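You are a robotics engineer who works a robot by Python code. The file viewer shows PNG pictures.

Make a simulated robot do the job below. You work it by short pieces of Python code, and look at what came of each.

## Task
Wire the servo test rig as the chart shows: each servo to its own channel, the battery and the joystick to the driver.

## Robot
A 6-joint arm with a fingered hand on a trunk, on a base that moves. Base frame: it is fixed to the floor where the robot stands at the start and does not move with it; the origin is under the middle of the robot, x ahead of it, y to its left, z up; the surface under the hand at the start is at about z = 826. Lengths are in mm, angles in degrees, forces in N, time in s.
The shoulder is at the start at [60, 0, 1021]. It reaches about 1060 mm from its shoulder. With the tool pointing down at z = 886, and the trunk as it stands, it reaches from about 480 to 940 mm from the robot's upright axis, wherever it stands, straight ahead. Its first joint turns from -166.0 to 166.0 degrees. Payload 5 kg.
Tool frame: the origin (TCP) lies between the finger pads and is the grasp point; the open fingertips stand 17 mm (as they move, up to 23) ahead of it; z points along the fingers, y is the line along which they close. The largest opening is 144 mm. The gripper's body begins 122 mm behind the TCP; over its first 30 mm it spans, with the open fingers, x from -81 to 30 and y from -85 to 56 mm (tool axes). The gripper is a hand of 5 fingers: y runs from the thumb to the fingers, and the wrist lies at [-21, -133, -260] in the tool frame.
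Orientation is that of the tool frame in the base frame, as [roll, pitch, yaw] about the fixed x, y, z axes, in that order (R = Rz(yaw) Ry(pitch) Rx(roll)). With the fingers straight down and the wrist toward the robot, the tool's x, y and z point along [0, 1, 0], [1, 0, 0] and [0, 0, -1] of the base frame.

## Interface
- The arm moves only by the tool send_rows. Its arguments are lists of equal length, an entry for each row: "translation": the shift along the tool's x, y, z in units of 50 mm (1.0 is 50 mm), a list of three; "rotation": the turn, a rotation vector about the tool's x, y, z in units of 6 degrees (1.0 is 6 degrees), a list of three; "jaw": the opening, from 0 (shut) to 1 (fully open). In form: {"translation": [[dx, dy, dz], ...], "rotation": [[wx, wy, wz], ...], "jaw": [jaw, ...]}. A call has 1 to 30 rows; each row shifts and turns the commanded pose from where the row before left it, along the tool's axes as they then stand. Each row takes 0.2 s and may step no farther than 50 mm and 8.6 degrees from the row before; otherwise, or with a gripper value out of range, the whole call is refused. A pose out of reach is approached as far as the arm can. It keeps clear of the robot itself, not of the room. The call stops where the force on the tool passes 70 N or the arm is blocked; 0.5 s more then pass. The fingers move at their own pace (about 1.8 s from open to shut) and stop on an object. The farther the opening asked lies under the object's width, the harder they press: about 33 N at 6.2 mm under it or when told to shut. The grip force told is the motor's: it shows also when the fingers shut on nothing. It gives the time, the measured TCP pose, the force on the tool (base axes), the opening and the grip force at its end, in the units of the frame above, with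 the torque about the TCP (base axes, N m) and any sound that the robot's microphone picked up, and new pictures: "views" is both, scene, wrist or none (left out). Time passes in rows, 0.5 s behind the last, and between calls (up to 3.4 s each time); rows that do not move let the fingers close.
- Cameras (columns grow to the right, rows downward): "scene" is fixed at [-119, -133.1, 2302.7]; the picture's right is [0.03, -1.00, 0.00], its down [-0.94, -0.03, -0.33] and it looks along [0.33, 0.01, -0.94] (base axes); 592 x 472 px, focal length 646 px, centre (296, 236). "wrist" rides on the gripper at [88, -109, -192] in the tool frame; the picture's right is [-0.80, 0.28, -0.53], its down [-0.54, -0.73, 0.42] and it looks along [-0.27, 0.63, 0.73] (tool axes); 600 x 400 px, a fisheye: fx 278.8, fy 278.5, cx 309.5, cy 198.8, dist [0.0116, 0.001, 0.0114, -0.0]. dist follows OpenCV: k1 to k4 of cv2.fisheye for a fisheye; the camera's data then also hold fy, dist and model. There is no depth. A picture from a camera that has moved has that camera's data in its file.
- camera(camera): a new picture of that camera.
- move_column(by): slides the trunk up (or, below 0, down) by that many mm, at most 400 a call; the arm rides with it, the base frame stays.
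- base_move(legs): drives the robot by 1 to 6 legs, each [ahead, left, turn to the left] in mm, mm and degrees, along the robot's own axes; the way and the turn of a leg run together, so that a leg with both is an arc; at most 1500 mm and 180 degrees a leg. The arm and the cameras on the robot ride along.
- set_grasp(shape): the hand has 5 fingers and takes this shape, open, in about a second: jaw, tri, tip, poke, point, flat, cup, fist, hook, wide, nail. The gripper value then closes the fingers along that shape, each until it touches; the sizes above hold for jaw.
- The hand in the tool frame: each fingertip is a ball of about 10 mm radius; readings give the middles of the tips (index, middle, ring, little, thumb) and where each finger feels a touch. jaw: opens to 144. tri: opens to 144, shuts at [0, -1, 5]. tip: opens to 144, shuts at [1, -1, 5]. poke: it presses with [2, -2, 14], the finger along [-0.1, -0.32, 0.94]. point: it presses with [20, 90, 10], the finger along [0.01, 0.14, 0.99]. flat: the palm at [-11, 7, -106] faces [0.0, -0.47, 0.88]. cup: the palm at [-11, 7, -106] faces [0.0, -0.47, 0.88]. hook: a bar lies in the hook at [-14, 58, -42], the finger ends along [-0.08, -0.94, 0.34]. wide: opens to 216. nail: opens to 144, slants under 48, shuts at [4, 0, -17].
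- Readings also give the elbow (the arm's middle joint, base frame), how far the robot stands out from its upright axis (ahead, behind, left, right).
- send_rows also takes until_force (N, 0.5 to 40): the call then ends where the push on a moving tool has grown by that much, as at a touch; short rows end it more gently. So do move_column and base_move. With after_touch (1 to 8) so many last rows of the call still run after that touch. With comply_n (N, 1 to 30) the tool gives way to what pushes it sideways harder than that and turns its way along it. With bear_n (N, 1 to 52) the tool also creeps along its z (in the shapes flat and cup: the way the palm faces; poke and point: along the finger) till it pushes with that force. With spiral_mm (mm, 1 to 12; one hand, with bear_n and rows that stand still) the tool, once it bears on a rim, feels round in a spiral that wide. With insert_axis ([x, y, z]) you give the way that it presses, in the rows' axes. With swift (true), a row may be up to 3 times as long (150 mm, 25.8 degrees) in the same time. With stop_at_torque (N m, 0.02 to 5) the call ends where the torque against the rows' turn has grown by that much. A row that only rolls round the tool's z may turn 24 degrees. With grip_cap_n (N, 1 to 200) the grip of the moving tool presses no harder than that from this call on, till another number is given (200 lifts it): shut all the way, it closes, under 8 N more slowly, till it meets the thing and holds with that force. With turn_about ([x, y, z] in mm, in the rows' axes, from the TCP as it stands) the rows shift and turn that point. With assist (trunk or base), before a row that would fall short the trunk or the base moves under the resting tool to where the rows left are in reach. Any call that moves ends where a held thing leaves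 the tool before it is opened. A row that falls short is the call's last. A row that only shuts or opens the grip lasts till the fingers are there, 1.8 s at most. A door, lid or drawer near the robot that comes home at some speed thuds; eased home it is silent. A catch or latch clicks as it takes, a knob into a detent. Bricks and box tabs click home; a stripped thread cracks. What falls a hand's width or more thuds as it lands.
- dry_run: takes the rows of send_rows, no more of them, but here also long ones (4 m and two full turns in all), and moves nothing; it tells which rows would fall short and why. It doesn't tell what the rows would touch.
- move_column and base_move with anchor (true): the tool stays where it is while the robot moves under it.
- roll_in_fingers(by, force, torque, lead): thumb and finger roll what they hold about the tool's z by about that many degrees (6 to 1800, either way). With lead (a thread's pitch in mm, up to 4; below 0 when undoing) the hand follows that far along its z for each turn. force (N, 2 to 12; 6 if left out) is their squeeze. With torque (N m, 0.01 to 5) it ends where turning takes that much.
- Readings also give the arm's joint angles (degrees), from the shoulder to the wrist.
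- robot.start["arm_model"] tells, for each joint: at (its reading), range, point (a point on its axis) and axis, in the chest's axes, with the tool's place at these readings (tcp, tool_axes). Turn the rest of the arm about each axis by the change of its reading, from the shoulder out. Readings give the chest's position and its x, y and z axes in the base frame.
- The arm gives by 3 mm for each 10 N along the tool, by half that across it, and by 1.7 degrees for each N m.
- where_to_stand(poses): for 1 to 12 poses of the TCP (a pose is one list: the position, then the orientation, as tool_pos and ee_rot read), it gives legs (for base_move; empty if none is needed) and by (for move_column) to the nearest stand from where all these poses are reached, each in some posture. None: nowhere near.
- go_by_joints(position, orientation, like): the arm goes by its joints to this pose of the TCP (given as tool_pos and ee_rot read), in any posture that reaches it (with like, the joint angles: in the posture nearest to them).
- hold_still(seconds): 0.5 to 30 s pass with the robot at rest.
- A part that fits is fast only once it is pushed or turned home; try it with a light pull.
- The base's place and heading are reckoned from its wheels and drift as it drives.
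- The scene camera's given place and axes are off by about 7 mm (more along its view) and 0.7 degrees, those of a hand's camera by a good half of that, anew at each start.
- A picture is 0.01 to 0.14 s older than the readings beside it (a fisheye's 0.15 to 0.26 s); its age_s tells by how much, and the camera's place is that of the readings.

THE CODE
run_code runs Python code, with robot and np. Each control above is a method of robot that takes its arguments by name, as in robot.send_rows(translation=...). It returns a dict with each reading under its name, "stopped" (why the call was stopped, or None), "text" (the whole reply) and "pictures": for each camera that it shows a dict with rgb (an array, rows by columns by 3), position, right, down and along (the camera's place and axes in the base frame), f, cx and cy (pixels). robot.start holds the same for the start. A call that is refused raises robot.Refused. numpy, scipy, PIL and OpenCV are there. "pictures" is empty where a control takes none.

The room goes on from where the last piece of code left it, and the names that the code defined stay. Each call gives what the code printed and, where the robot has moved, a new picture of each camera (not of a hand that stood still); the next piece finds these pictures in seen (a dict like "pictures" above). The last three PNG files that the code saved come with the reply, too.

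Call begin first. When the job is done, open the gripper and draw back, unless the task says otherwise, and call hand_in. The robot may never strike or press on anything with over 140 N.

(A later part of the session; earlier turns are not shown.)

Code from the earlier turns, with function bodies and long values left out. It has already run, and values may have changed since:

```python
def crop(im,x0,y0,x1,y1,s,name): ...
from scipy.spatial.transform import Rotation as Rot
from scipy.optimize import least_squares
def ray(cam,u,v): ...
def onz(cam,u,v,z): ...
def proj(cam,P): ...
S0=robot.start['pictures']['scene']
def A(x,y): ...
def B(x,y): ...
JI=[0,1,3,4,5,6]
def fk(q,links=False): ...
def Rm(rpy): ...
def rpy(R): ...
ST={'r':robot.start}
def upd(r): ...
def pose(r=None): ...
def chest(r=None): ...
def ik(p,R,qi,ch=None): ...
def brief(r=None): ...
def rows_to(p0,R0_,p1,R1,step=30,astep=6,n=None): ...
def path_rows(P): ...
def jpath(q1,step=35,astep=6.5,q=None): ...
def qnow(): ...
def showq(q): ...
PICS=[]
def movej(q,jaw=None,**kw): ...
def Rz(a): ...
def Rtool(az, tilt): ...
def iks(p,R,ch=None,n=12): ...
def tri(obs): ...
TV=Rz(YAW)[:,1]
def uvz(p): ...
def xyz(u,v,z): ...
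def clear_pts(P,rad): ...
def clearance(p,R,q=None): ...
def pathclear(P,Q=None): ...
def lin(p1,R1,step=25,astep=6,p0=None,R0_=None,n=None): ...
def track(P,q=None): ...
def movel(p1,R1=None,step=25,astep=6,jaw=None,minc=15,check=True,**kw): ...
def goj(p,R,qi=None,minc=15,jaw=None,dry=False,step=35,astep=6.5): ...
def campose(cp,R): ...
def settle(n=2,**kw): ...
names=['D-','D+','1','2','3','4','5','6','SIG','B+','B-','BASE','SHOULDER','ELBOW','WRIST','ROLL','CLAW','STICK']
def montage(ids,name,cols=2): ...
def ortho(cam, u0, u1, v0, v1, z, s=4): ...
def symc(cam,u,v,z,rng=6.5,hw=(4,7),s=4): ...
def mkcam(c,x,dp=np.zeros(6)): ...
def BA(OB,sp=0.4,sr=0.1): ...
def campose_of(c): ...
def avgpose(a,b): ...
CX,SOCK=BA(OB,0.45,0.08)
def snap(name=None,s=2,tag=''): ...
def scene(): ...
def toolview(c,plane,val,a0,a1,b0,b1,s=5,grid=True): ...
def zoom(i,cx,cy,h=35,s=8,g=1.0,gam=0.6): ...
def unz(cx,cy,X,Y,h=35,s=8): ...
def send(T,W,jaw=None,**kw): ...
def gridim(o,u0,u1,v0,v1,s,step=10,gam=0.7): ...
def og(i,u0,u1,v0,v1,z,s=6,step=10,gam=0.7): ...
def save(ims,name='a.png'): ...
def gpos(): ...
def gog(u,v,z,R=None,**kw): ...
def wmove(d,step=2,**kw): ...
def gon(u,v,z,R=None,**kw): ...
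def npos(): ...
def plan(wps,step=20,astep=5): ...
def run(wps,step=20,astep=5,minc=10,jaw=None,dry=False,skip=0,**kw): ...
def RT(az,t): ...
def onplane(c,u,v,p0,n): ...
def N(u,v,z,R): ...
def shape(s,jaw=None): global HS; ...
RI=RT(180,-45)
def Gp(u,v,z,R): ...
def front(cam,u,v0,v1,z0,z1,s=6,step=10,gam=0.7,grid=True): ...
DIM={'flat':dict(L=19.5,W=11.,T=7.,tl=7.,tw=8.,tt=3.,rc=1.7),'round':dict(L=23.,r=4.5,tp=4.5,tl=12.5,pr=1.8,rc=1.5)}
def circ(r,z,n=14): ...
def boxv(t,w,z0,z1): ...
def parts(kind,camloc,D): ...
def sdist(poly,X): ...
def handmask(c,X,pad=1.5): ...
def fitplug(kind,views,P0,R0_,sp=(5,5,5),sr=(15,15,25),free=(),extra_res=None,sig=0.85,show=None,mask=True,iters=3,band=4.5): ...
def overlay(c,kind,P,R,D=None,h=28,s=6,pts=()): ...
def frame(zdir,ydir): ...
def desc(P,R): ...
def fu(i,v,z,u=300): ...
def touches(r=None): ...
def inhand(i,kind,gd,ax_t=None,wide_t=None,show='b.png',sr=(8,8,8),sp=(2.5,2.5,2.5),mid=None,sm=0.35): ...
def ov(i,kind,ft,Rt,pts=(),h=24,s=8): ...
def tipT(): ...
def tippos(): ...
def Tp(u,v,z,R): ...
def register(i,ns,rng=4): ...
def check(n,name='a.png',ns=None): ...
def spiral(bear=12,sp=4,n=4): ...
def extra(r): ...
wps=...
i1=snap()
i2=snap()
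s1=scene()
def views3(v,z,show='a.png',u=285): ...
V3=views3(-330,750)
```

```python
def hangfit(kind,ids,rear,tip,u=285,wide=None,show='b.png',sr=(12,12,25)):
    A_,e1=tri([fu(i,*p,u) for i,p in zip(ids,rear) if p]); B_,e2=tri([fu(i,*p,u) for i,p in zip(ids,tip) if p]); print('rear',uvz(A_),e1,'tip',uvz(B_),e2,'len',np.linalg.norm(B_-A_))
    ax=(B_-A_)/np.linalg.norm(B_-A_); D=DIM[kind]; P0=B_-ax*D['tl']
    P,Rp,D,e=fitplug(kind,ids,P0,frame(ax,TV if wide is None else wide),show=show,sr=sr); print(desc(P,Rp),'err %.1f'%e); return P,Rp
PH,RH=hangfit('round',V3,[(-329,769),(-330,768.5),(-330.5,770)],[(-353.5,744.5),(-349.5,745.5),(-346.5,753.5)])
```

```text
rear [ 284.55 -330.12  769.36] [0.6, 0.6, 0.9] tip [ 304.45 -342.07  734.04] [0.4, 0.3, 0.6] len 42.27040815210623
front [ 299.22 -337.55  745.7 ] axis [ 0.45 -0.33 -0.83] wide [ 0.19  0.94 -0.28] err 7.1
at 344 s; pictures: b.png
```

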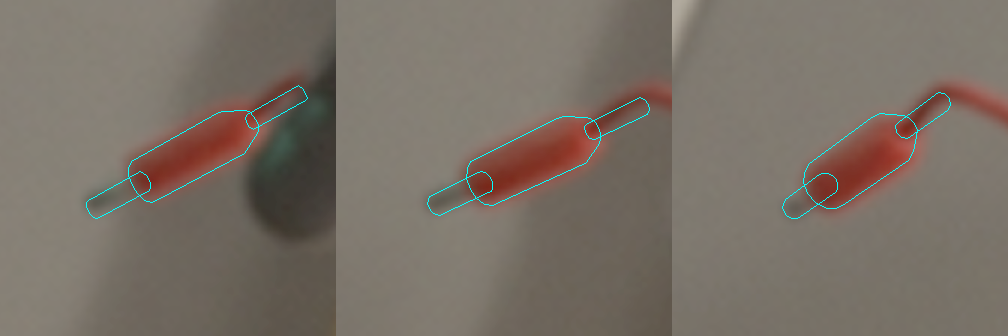

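```python
def graspR(Rp,theta,phi=0):
    # plug axis = (sin th,0,cos th) in the tool; tool y = plug wide axis turned by phi about the plug axis
    Rt=frame([np.sin(np.radians(theta)),0,np.cos(np.radians(theta))],np.array([0,1.,0]))
    return Rp@Rot.from_euler('z',phi,degrees=True).as_matrix()@Rt.T
G0=np.array([1.0,-0.4,4.6])
def options(P,Rp,gd=14.5,ths=(30,40),phis=(-30,-15,0,15,30)):
    g=P-Rp[:,2]*gd
    for th in ths:
        for ph in phis:
            R=graspR(Rp,th,ph); p=g-R@G0; q,e=ik(p,R,qnow()); q2,e2=ik(p-R[:,2]*25,R,q); cl=clearance(p,R,q)
            print(th,ph,'z',uvz(R[:,2]),'q',q[JI].round(),'e %.0f %.0f'%(e,e2),cl['table'],cl['rwall'])
options(PH,RH)
```

```text
30 -30 z [ 0.81 -0.07 -0.58] q [ 51.  17. 139. -99. -54. -45.] e 0 0 (8, 1) (156, 19)
30 -15 z [ 0.83 -0.19 -0.52] q [ 54.  18. 145. -81. -57. -52.] e 0 2 (12, 1) (177, 18)
30 0 z [ 0.82 -0.31 -0.48] q [ 56.  22. 147. -66. -65. -54.] e 10 22 (17, 1) (188, 26)
30 15 z [ 0.78 -0.43 -0.45] q [ 58.  29. 147. -53. -75. -51.] e 28 42 (8, 10) (192, 26)
30 30 z [ 0.72 -0.54 -0.44] q [ 59.  39. 147. -37. -91. -49.] e 45 60 (-2, 10) (207, 21)
40 -30 z [ 0.89  0.03 -0.45] q [ 57.  23. 138. -94. -63. -57.] e 0 0 (8, 1) (136, 19)
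40 -15 z [ 0.92 -0.12 -0.38] q [ 60.  25. 144. -76. -67. -64.] e 0 0 (13, 1) (161, 18)
40 0 z [ 0.9  -0.28 -0.32] q [ 61.  31. 147. -59. -77. -67.] e 7 18 (17, 1) (187, 26)
40 15 z [ 0.85 -0.43 -0.29] q [ 62.  40. 147. -44. -91. -65.] e 24 36 (14, 10) (194, 21)
40 30 z [ 0.77 -0.58 -0.28] q [  57.   53.  147.  -19. -115.  -58.] e 36 49 (3, 10) (170, 21)
at 344 s; pictures: none, as the robot has not moved
```

```python
def approach(kind,ids,P,Rp,th,ph=0,gd=14.5,jaw=0.17,back=28,show='a.png'):
    R=graspR(Rp,th,ph); g=P-Rp[:,2]*gd; p=g-R@G0
    n=R[:,2]-Rp[:,2]*(R[:,2]@Rp[:,2]); n/=np.linalg.norm(n); dirv=n+0.4*Rp[:,2]; dirv/=np.linalg.norm(dirv)
    run([(p-dirv*back,R)],jaw=jaw,minc=3); settle(2); ia=snap()
    run([(p-dirv*3,R)],step=5,minc=0); settle(2); run([(p,R)],step=3,minc=0); settle(3); ib=snap()
    return refine(kind,ids+[ia],ib,P,Rp,gd,show)
def refine(kind,ids,ib,P,Rp,gd,show='a.png'):
    P,Rp,D,e=fitplug(kind,ids+[ib],P,Rp,iters=2); print(desc(P,Rp),'err %.1f'%e)
    P1,Rp1,_,e=fitplug(kind,[ib],P,Rp,sp=(.25,.25,.25),sr=(.6,.6,.6),iters=1)
    p,R=PICS[ib]['pose']; ft=R.T@(P1-p); Rt=R.T@Rp1; gp=ft-Rt[:,2]*gd
    print('grip point off',gp-G0,'axis',Rt[:,2],'wide',Rt[:,1],'err %.1f'%e)
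    save([overlay(PICS[i],kind,P,Rp) for i in ids[-2:]]+[overlay(PICS[ib],kind,P1,Rp1)],show)
    return P,Rp,ft,Rt,gp-G0
PH,RH,ft,Rt,off=approach('round',V3,PH,RH,30,-22)
```

```text
front [ 299.74 -337.5   745.36] axis [ 0.45 -0.33 -0.83] wide [ 0.12  0.94 -0.31] err 6.7
grip point off [-1.57  1.39  0.23] axis [0.49 0.01 0.87] wide [-0.27  0.95  0.15] err 6.0
at 350 s; pictures: scene, wrist, a.png
```

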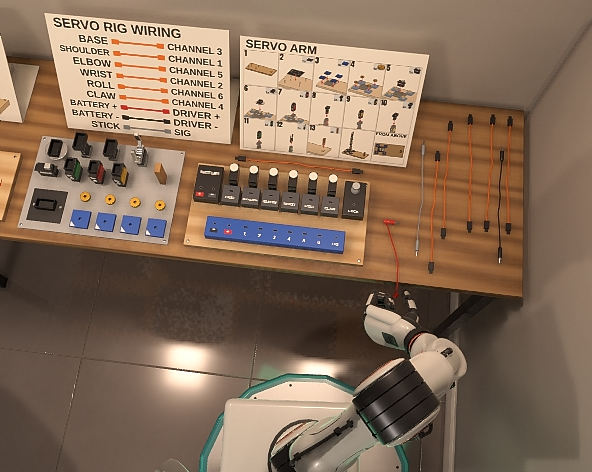

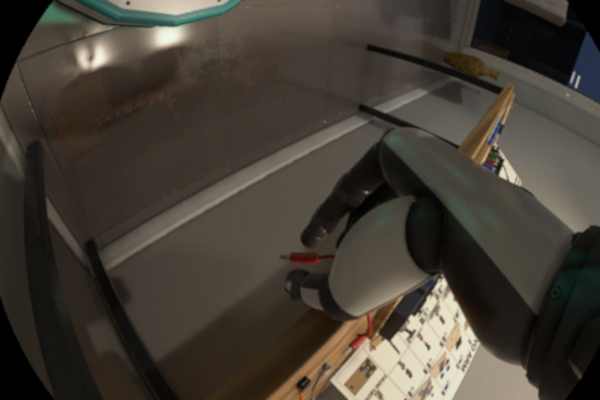

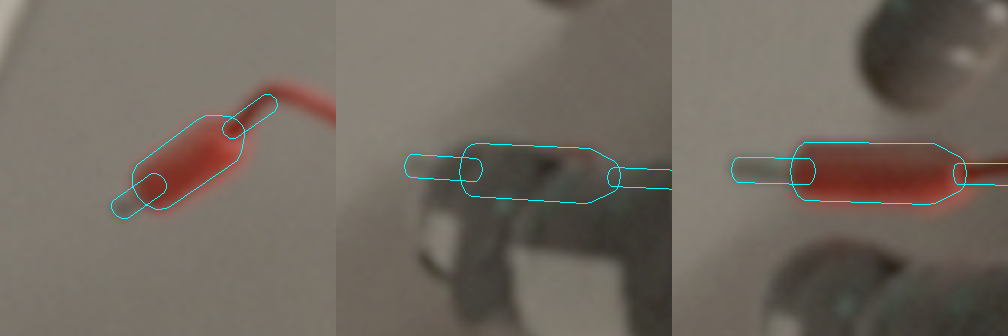

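```python
def tmove(d,step=1.5,**kw):
    p,R=pose(); return movel(p+R@np.asarray(d,float),R,step=step,check=False,**kw)
off=off+G0-np.array([0.6,-0.4,5.3]); G0=np.array([0.6,-0.4,5.3])
tmove(off); settle(3); ib=snap(); PH,RH,ft,Rt,off=refine('round',V3,ib,PH,RH,14.5)
```

```text
front [ 298.19 -337.76  746.88] axis [ 0.46 -0.33 -0.83] wide [ 0.13  0.94 -0.31] err 6.9
grip point off [ 1.62 -2.11 -2.43] axis [0.49 0.01 0.87] wide [-0.27  0.95  0.14] err 5.8
at 352 s; pictures: scene, wrist, a.png
```

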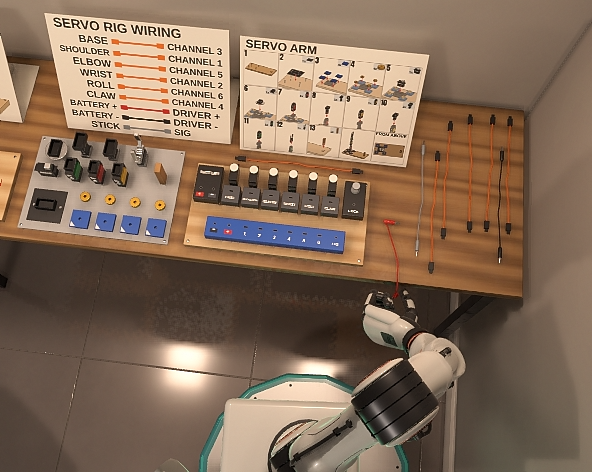

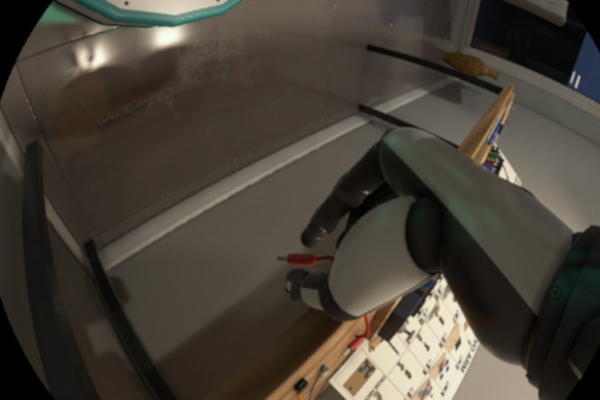

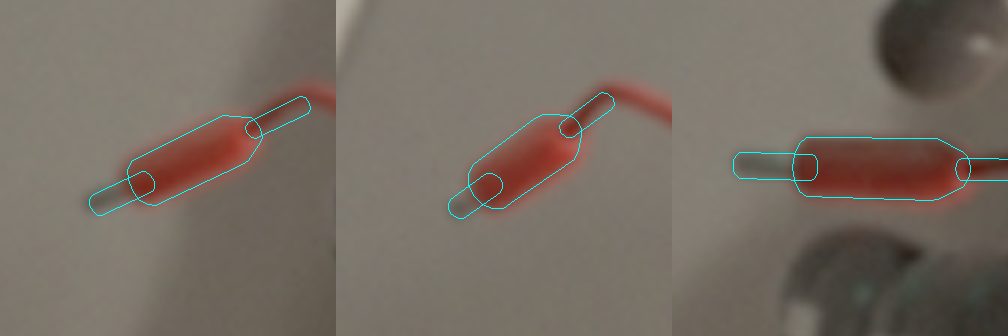

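```python
def feel(n=5):
    A_=[];B_=[]
    for k in range(n):
        r=upd(robot.hold_still(seconds=0.5)); t=r.get('touch')
        if t and t[0] and t[4]: A_.append([t[0],t[4]]); B_.append([r['fingertips'][0],r['fingertips'][4]])
    if not A_: print('no touch',r.get('touch')); return None
    A_=np.mean(A_,0); B_=np.mean(B_,0); print('touch',A_.ravel(),'tips',B_.ravel(),'rel',(A_-B_).ravel(),'w',r['width'],'g',r['gripper_force']); return A_,B_
tmove(off*0.5); settle(3); ib=snap()
r=settle(3,jaw=0.0,grip_cap_n=6); tc=feel(); ic=snap()
save([zoom(i,295,258,24,8) for i in (ib,ic)])
```

```text
touch [ 1.12  3.3   6.44  1.   -7.18  4.14] tips [  2.3   9.8   6.5  -0.2 -16.4   4.3] rel [-1.18 -6.5  -0.06  1.2   9.22 -0.16] w 5.0 g 5.9
at 357 s; pictures: scene, wrist, a.png
```

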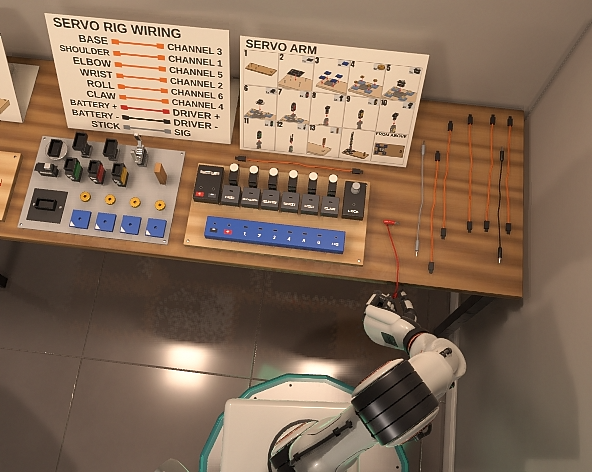

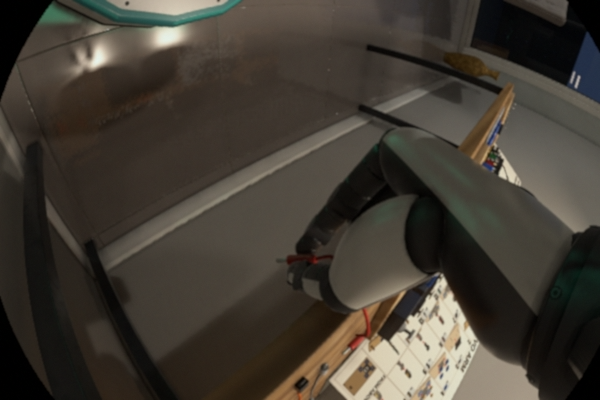

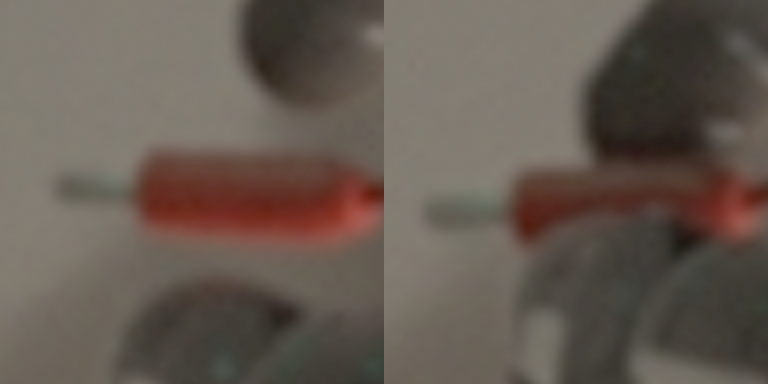

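```python
r=settle(4,jaw=0.0,grip_cap_n=18); tc=feel(3); ig=snap()
def carry_plan(vt,th,v0=-320,zl=1110,dv=0,up=400):
    Rf=RT(180,-th)
    return [Gp(268,v0,790,RT(180,-40)),Gp(265,v0,860,RT(180,-35)),Gp(320,v0,950,RT(180,-30)),Gp(up-20,v0+5,1030,RT(180,-25)),Gp(up-10,v0+5,zl,RT(180,-20)),Gp(250,v0+20,zl,RT(180,-15)),Gp(235,vt+dv,zl,RT(180,-10)),Gp(235,vt+dv,930,RT(180,-10)),Gp(385,vt,915,Rf)]
wps=carry_plan(SOCK['D+'][1],30,dv=-40)
run(wps[:5],step=14,astep=3,minc=3); print(touches()); i1=snap()
run(wps[5:],step=15,astep=3); settle(3); tc=feel(3); i2=snap('a.png')
save([zoom(i,295,258,24,8) for i in (ig,i1,i2)],'b.png')
```

```text
touch [ 1.03  3.37  4.9   0.9  -7.3   4.17] tips [  2.3   9.8   6.5  -0.2 -15.9   2.4] rel [-1.27 -6.43 -1.6   1.1   8.6   1.77] w 5.7 g 18.7
[[0.8, 3.2, 5.7], None, None, None, [0.3, -6.1, 4.1]]
  >> stopped in row 26: the held thing left the tool; the commanded pose is now the measured one
  >> heard: thud, thud | stopped in row 1: the held thing left the tool; the commanded pose is now the measured one
no touch None
at 385 s; pictures: scene, wrist, a.png, b.png
```

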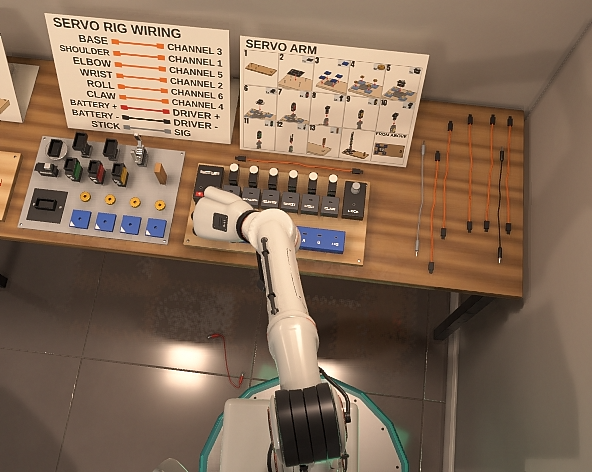

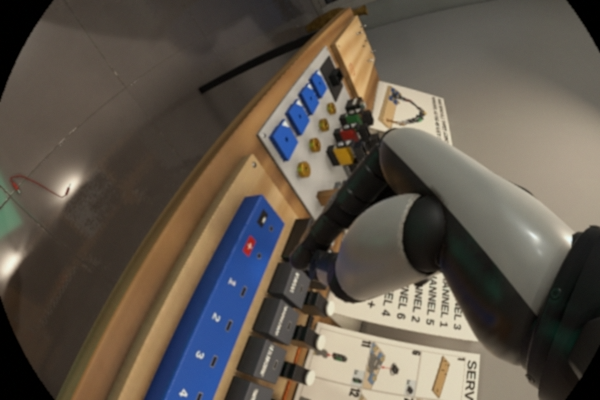

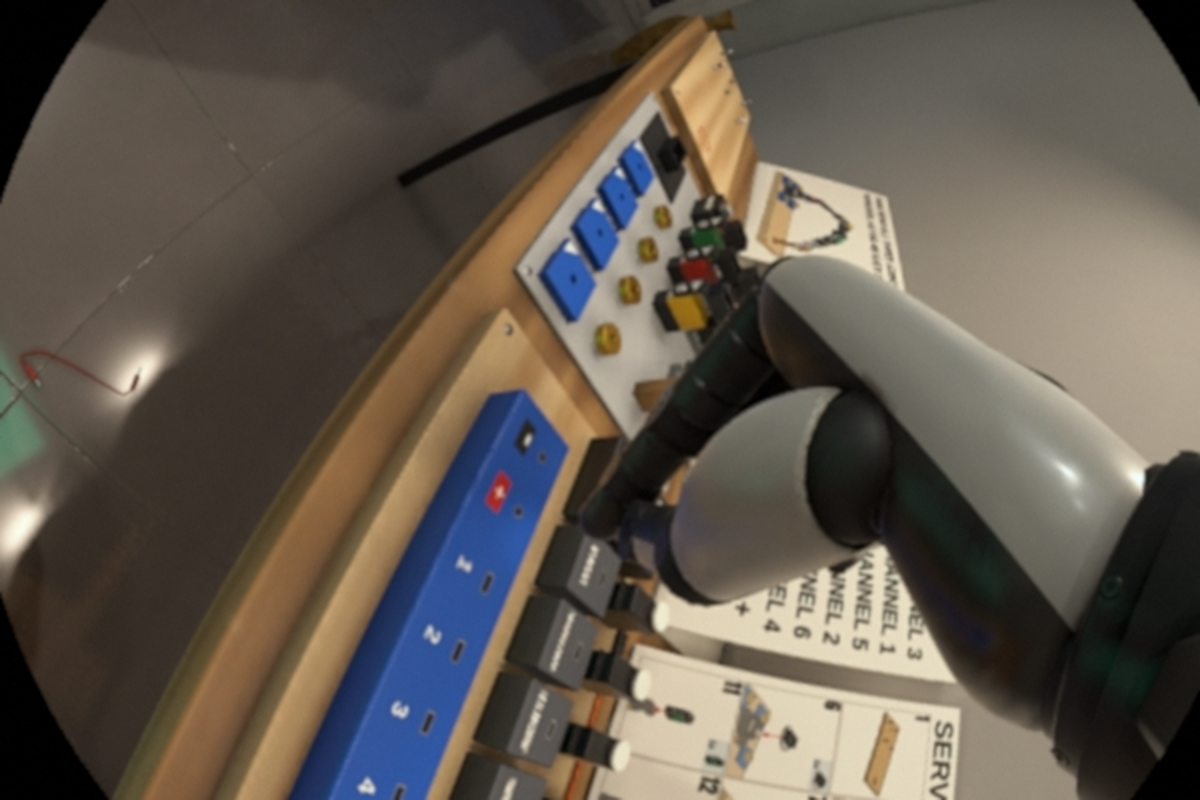

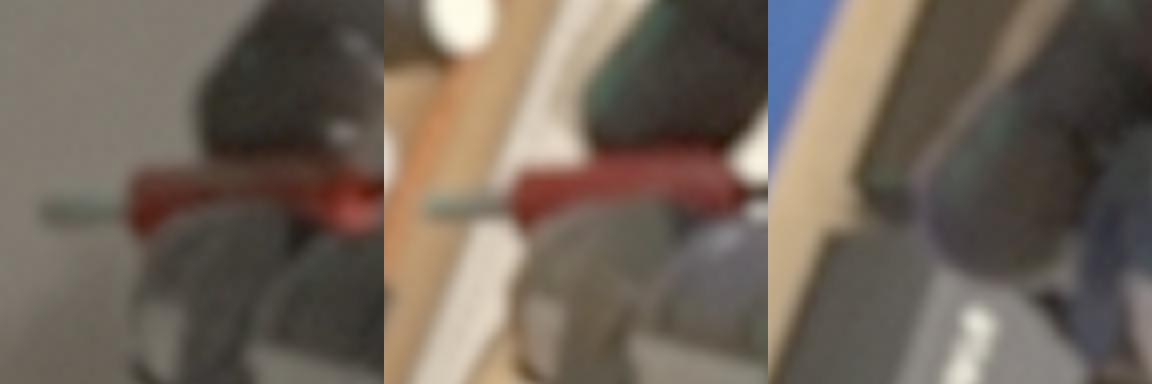

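```python
print(ST['r']['fingertips'])
s1=scene(); crop(s1['rgb'],180,310,280,410,8,'b.png')
for px in [(211,337),(224,336),(228,365),(236,387),(241,379)]: print(px,uvz(onz(S0,*px,4)))
for px in [(16,188),(15,176),(60,195),(67,190)]: print(px,uvz(onz(PICS[i2],*px,4)))
print(uvz(np.array([*ST['r']['robot x, y, heading'][:2],0])))
settle(3,jaw=0.15); wmove([-40,0,110],step=25); brief()
```

```text
[[4.2, -3.9, 3.2], [-11.9, -2.9, -84.1], [-36.2, -6.0, -93.1], [-53.7, -6.9, -100.3], [-11.0, -0.3, 0.3]]
(211, 337) [268.74 207.17   4.  ]
(224, 336) [277.82 161.64   4.  ]
(228, 365) [178.11 131.73   4.  ]
(236, 387) [106.45  92.44   4.  ]
(241, 379) [135.62  79.17   4.  ]
(16, 188) [127.04  80.93   4.  ]
(15, 176) [ 98.35 104.97   4.  ]
(60, 195) [252.44 170.16   4.  ]
(67, 190) [259.52 200.04   4.  ]
[-173.34 -171.04    0.  ]
t 387.9 pos [348.7, 49.1, 1030.5] rot [-179.9, 29.6, 174.7] F [0.5, -1.0, -0.9] M [-0.02, -0.01, 0.02] w 19.8 g 0.0 q [-12.6, -11.9, 0.0, 122.5, -123.1, -46.0, 81.9] stop None
at 388 s; pictures: scene, wrist, b.png
```

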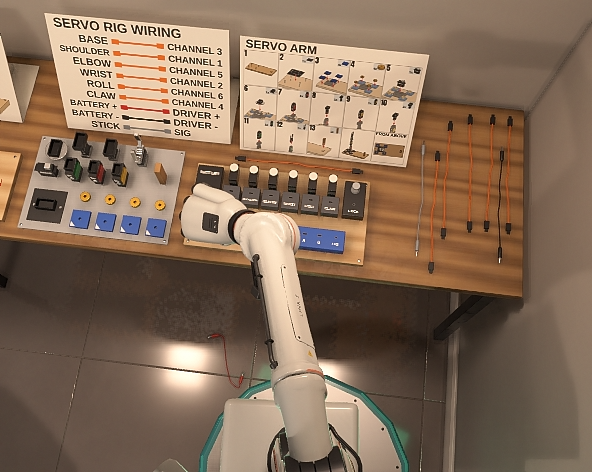

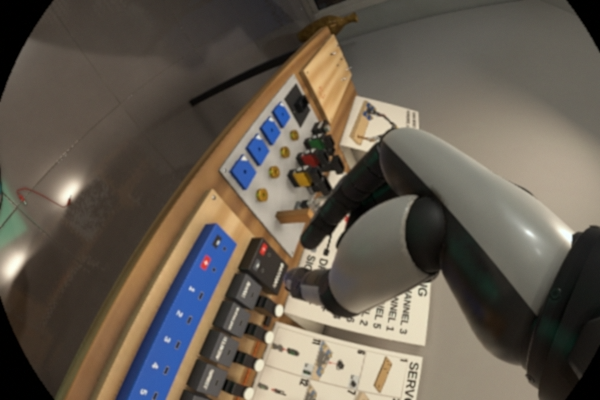

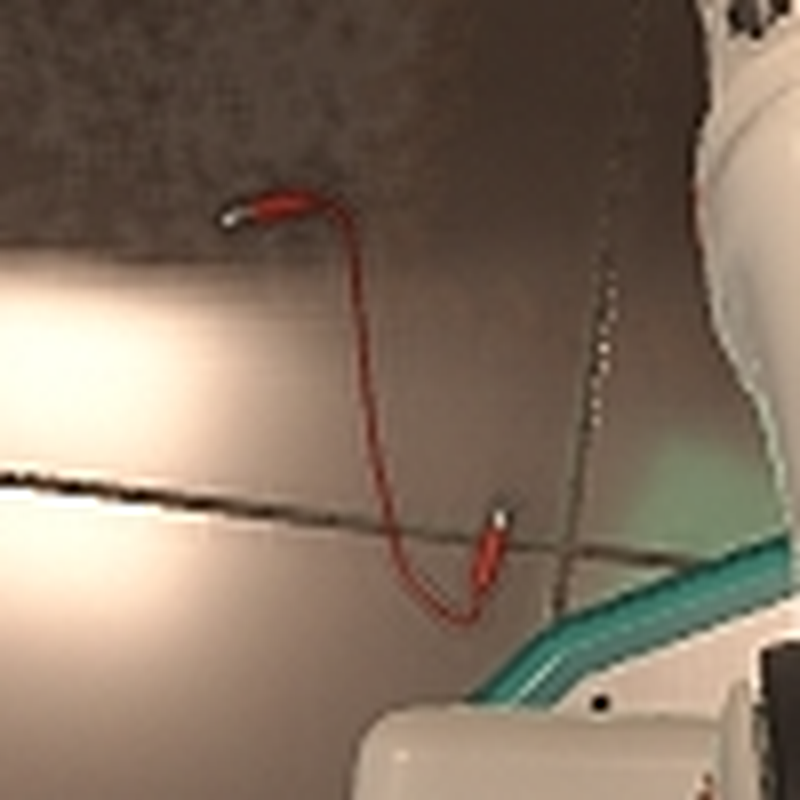

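```python
STAND=np.array(ST['r']['robot x, y, heading'])
r=upd(robot.base_move(legs=[[-300,0,0]])); brief(); print(r['robot x, y, heading'],extra(r))
shape('nail',0.15)
r=upd(robot.move_column(by=-400)); brief(); print(extra(r),r['trunk travel left (down, up)'],r['chest position'])
Rf=RT(170,0)
wps=[(xyz(110,60,400),RT(175,-15)),(xyz(130,70,120),Rf)]
run(wps,dry=True); run([(xyz(130,80,-5),Rf)],dry=True)
T,W=path_rows(plan(wps+[(xyz(130,80,-5),Rf)],45,8)); print(robot.dry_run(translation=T,rotation=W,jaw=[.15]*len(T))['text'])
```

```text
t 390.0 pos [47.3, 48.1, 1030.7] rot [-179.9, 29.7, 174.4] F [0.2, -0.2, 0.1] M [-0.01, 0.03, -0.03] w 19.8 g 0.1 q [-12.6, -11.8, 0.0, 122.4, -123.1, -46.1, 82.0] stop None
[-488.6, -148.4, -0.4] 
t 399.5 pos [46.8, 48.5, 630.5] rot [180.0, 29.6, 174.3] F [0.0, 0.3, -0.1] M [0.0, 0.01, 0.01] w 20.2 g 0.0 q [-12.6, -11.7, 0.0, 122.6, -122.9, -45.8, 81.6] stop None
 [-30.0, 560.0] [-492.3, -150.9, 623.2]
29 E 0.0 dq 3.0 {'table': (226, 18, 13), 'rwall': (376, 21, 0), 'bwall': (610, 16, 28), 'chart': (525, 18, 13), 'rig': (366, 18, 13), 'kit': (289, 14, 2)}
[[ -13.  -11.  122. -123.  -46.   82.]
 [ -12.   -2.  122. -117.  -42.   74.]
 [ -11.    9.  120. -111.  -40.   67.]
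 [ -10.   21.  115. -106.  -39.   62.]
 [  -9.   32.  111. -100.  -38.   56.]
 [  -9.   43.  105.  -96.  -38.   53.]
 [  -8.   54.   97.  -94.  -39.   53.]
 [  -8.   66.   87.  -94.  -41.   57.]] [ -8.  66.  87. -94. -41.  57.]
34 E 0.0 dq 5.0 {'table': (242, 14, 0), 'rwall': (376, 21, 0), 'bwall': (610, 16, 33), 'chart': (547, 14, 0), 'rig': (386, 14, 0), 'kit': (291, 14, 0)}
[[ -13.  -11.  122. -123.  -46.   82.]
 [ -12.   -1.  125. -113.  -39.   68.]
 [ -11.   12.  124. -100.  -35.   52.]
 [ -11.   27.  120.  -88.  -34.   40.]
 [ -10.   43.  111.  -81.  -35.   34.]
 [ -10.   59.   99.  -80.  -37.   35.]
 [  -9.   75.   83.  -85.  -38.   44.]] [ -9.  85.  70. -91. -40.  53.]
every row is in reach
fingertips at the last pose, as now bent (base frame): [[140.0, 89.0, 10.0], [148.0, 59.0, 61.0], [169.0, 49.0, 72.0], [185.0, 42.0, 82.0], [130.0, 47.0, 12.0]]
at 400 s; pictures: scene, wrist
```

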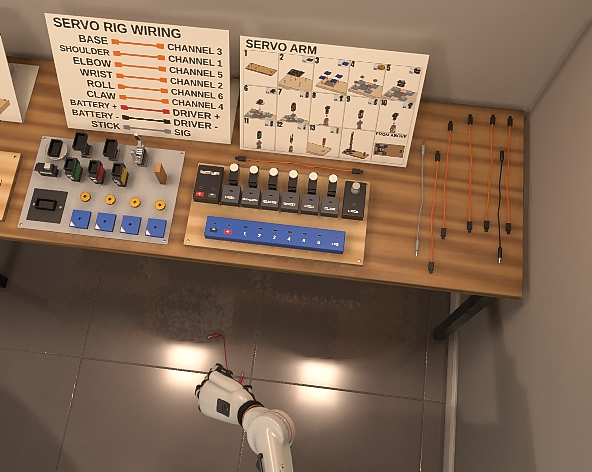

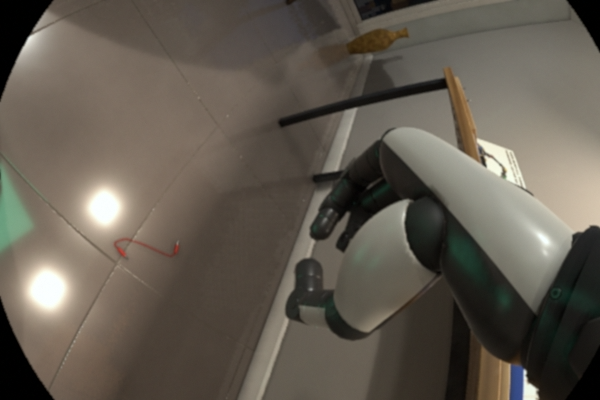

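```python
run([(xyz(110,60,400),RT(175,-15)),(xyz(150,40,140),RT(170,-15))],step=35); settle(3); i1=snap()
run([(xyz(190,70,70),RT(170,0))]); settle(3); i2=snap()
save([og(i,70,290,40,230,4.5,3,step=20,gam=0.6) for i in (i1,i2)])
```

```text
at 406 s; pictures: scene, wrist, a.png
```

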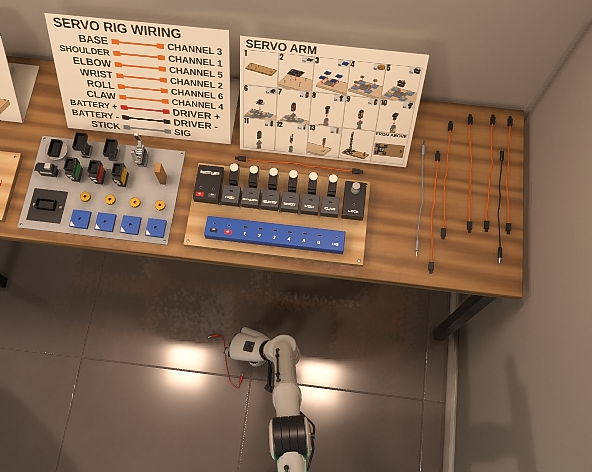

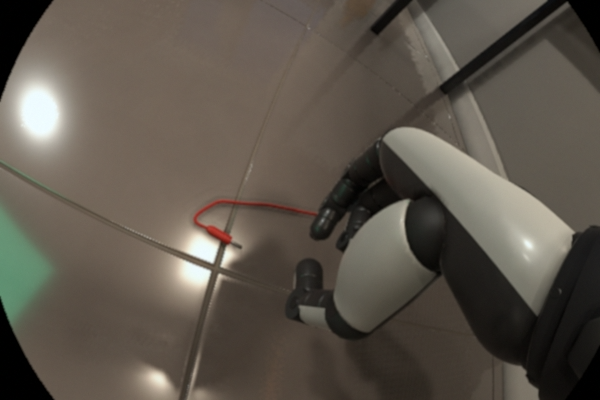

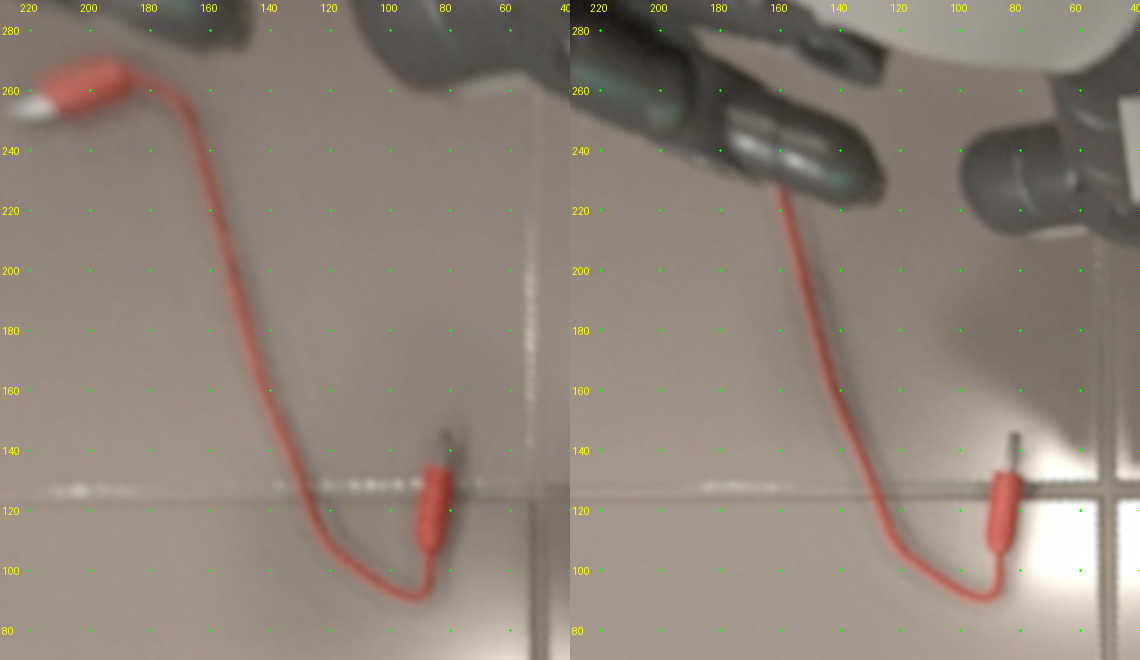

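```python
def nailpick(u,v,zs,az,jaw=0.14,cap=5,lift=10):
    R=RT(az,0)
    gon(u,v,zs+45,R,check=False,jaw=jaw); settle(2); gon(u,v,zs+24,R,check=False,step=8); settle(2); 
    e=np.array([u,v,0])-npos(); e[2]=0
    if np.linalg.norm(e)>1.2: wmove(e*0.8); settle(2)
    wmove([0,0,-22],step=1.5,until_force=3); print('down',npos()); ia=snap()
    r=send([[0,0,0]]*6,[[0,0,0]]*6,0.0,grip_cap_n=cap,bear_n=3); ib=snap()
    wmove([0,0,lift],step=4); r=settle(2); ic=snap(); print('touch',touches(),'w',r['width'],'g',r['gripper_force'])
    save([zoom(i,312,250,40,4) for i in (ia,ib,ic)])
nailpick(121,85.2,0,173.5)
```

```text
>> stopped in row 12: force
down [123.15  84.97  12.2 ]
touch [[2.8, 1.5, -10.3], None, None, None, [3.3, -5.7, -11.7]] w 2.9 g 5.3
at 416 s; pictures: scene, wrist, a.png
```

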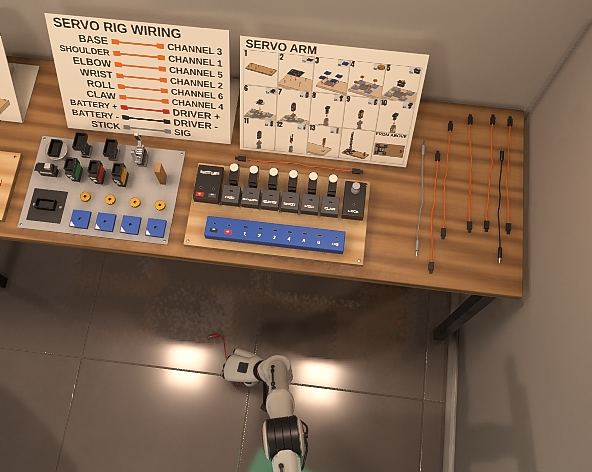

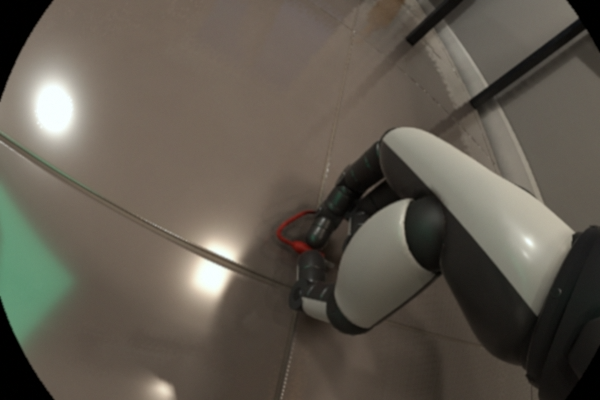

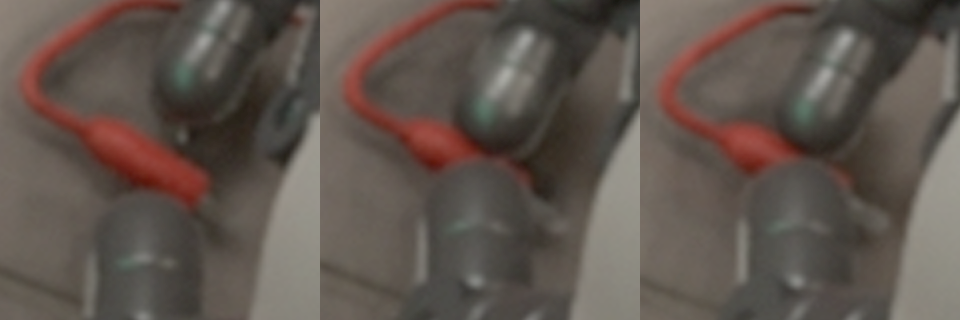

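```python
wps=[N(130,90,80,RT(175,-5)),N(170,130,200,RT(178,-25)),N(170,130,330,RT(180,-40)),N(40,-60,560,RT(180,-45)),N(-40,-300,690,RT(180,-45))]
run(wps,dry=True); run(wps,step=25,astep=4); settle(2); print(touches())
r=upd(robot.move_column(by=400)); brief(); print(extra(r),r['trunk travel left (down, up)'],touches(),npos())
```

```text
51 E 0.0 dq 5.0 {'table': (281, 14, 33), 'rwall': (142, 18, 50), 'bwall': (602, 14, 11), 'chart': (562, 14, 25), 'rig': (414, 14, 30), 'kit': (351, 16, 26)}
[[-10.  84.  70. -94. -41.  54.]
 [-14.  64.  91. -73. -33.  23.]
 [-17.  44. 108. -44. -32. -13.]
 [-12.  21. 127. -48. -35. -14.]
 [ -1.  -4. 140. -76. -38.  10.]
 [ 22. -21. 141. -95. -62.  33.]
 [ 47. -20. 131. -95. -93.  42.]] [  53.  -18.  127.  -93. -100.   44.]
[[2.4, 2.0, -9.8], None, None, None, [2.6, -5.9, -12.5]]
t 432.1 pos [-54.1, -296.4, 1079.8] rot [-179.8, 45.1, 174.9] F [0.6, 0.4, -0.9] M [-0.01, 0.01, 0.03] w 2.8 g 4.7 q [52.8, -18.6, 0.0, 126.5, -93.1, -100.6, 44.5] stop None
 [-432.0, 158.0] [[2.2, 2.6, -10.0], None, None, None, [3.2, -5.9, -12.3]] [ -41.   -300.12 1089.32]
at 432 s; pictures: scene, wrist
```

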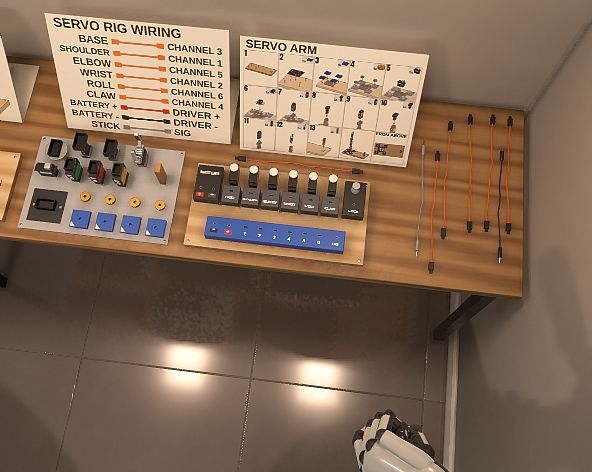

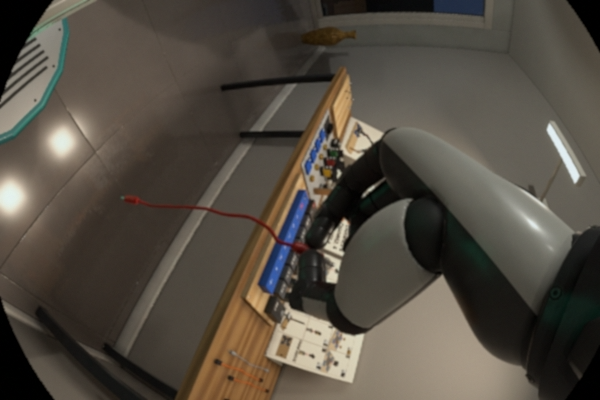

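```python
r=upd(robot.base_move(legs=[[255,0,0.4]])); brief(); print(r['robot x, y, heading'],extra(r),touches(),npos())
i1=snap(); c=PICS[i1]
print(register(i1,names,rng=9))
wps=[N(240,-310,1040,RT(180,-45)),N(320,-310,1015,RT(180,-40)),N(410,-310,975,RT(180,-30)),N(475,-310,915,RT(180,-20)),N(505,-310,865,RT(180,-10)),N(512,-310,845,RT(180,0))]
run(wps,dry=True)
save([og(i1,300,520,-260,200,864,2,step=20)])
```

```text
t 435.3 pos [202.9, -292.9, 1080.5] rot [-179.7, 45.1, 175.4] F [0.0, -0.4, -0.2] M [0.01, -0.01, 0.0] w 2.8 g 4.9 q [52.8, -18.7, 0.0, 126.4, -93.1, -100.7, 44.6] stop None
[-234.4, -153.5, -0.0]  [[1.8, 2.4, -9.9], None, None, None, [2.7, -5.9, -12.1]] [ 214.58 -272.99 1090.02]
[('D+', 7.6, -1.6, 0.84), ('1', -1.5, 1.3, 0.93), ('2', -1.1, 0.9, 0.85), ('4', -1.9, -1.2, 0.94), ('5', -1.4, 0.8, 0.92), ('B+', -7.3, 5.0, 0.78)]
26 E 0.0 dq 9.0 {'table': (14, 0, 25), 'rwall': (132, 18, 4), 'bwall': (227, 18, 25), 'chart': (60, 14, 25), 'rig': (-2, 3, 25), 'kit': (435, 3, 22)}
[[  53.  -19.  127.  -93. -100.   44.]
 [  54.   -9.  125.  -95.  -95.   35.]
 [  46.    1.  117.  -98.  -87.   38.]
 [  39.   13.  104. -103.  -83.   47.]
 [  34.   27.   89. -108.  -84.   58.]
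 [  30.   42.   70. -112.  -90.   72.]
 [  28.   61.   44. -111. -108.   96.]] [  27.   66.   35. -108. -115.  104.]
at 436 s; pictures: scene, wrist, a.png
```

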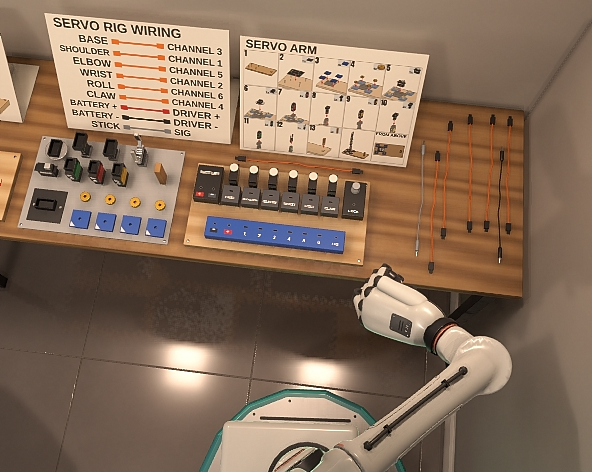

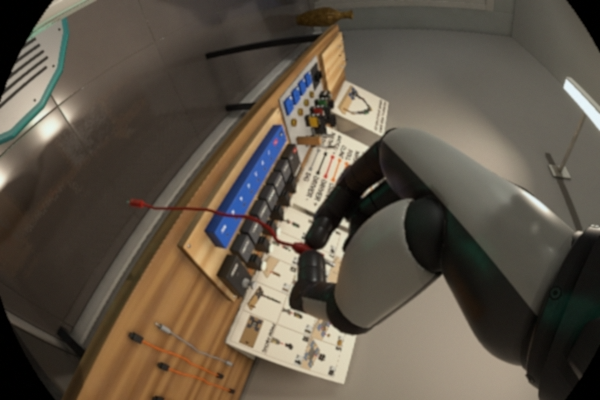

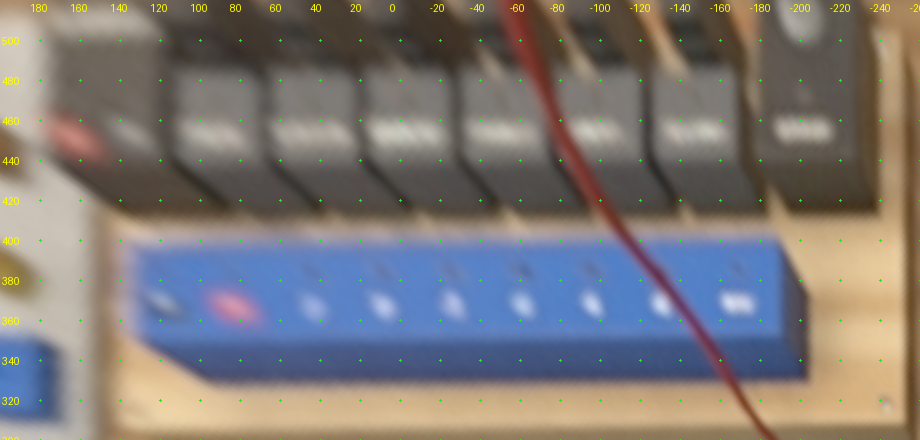

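```python
vl=-322
wps=[N(250,vl,1040,RT(180,-45)),N(320,vl,1015,RT(180,-40)),N(410,vl,975,RT(175,-30)),N(470,vl,915,RT(170,-20)),N(497,vl,865,RT(170,-12)),N(502,vl,845,RT(170,-8))]
run(wps,step=14,astep=3,minc=5); wmove([0,0,-16],step=1.5,until_force=2); print(npos())
settle(4,jaw=0.16); i2=snap(); upd(robot.hold_still(seconds=1.5)); i3=snap()
save([zoom(i,300,250,60,4) for i in (i2,i3)])
```

```text
>> stopped in row 11: force
[ 503.28 -323.44  832.94]
at 451 s; pictures: scene, wrist, a.png
```

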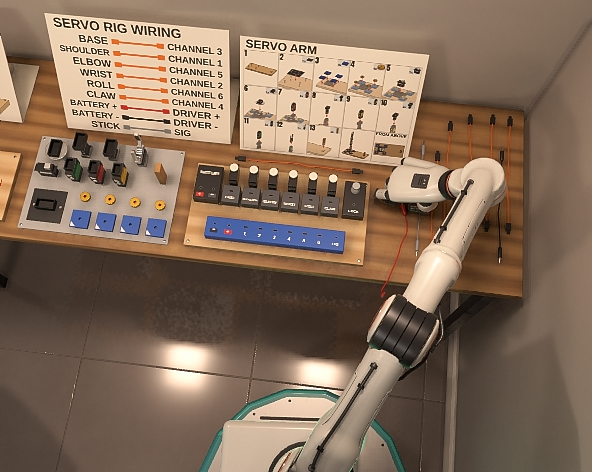

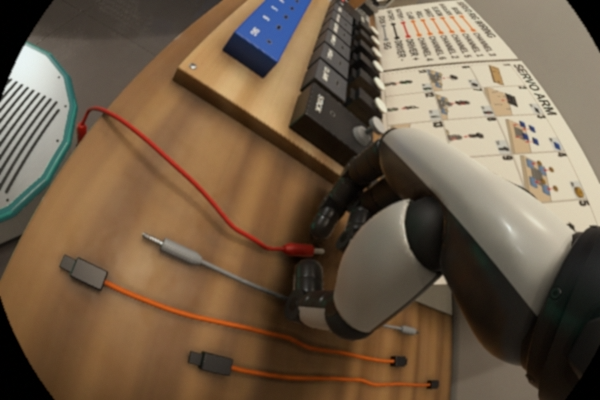

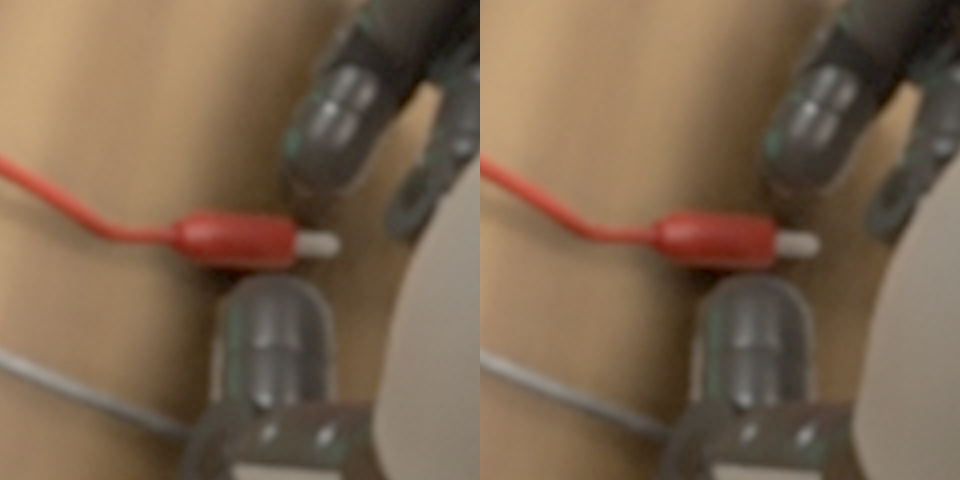

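```python
wmove([0,0,40],step=8); run([N(430,-300,990,RT(180,-30))]); shape('tip',0.17)
ids=[]
for v,u,tl in [(-220,350,-45),(-100,330,-45),(10,350,-45),(-60,380,-30)]:
    R=RT(180,tl); run([(campose(xyz(u,v,1040+(0 if tl==-45 else 60)),R),R)]); settle(3); ids.append(snap())
def rigfit(ids):
    A_=[];b=[]
    for i in ids:
        rg=[x for x in register(i,names,rng=5) if x[3]>0.93]
        if len(rg)<3: continue
        print(i,len(rg),np.median([x[1] for x in rg]),np.median([x[2] for x in rg]))
        for n,du,dv,_ in rg:
            w=1/np.sqrt(len(rg)); A_+=[[w,0,-w*SOCK[n][1]],[0,w,w*(SOCK[n][0]-430)]]; b+=[w*du,w*dv]
    s=least_squares(lambda x:np.array(A_)@x-b,np.zeros(3),loss='soft_l1',f_scale=.1).x; print('du,dv,yaw',s[0],s[1],np.degrees(s[2])); return s
s=rigfit(ids)
for n in names: SOCK[n]=SOCK[n]+[s[0]-s[2]*SOCK[n][1],s[1]+s[2]*(SOCK[n][0]-430),0]
run([Gp(330,-320,960,RI),Gp(255,-350,880,RI)]); V3=views3(-300,755)
```

```text
71 13 1.7 2.1
72 12 1.8 2.25
73 7 1.4 2.7
74 11 1.1 2.6
du,dv,yaw 1.5758079906328022 2.3667477618811055 0.05852239926281075
at 482 s; pictures: scene, wrist, a.png
```

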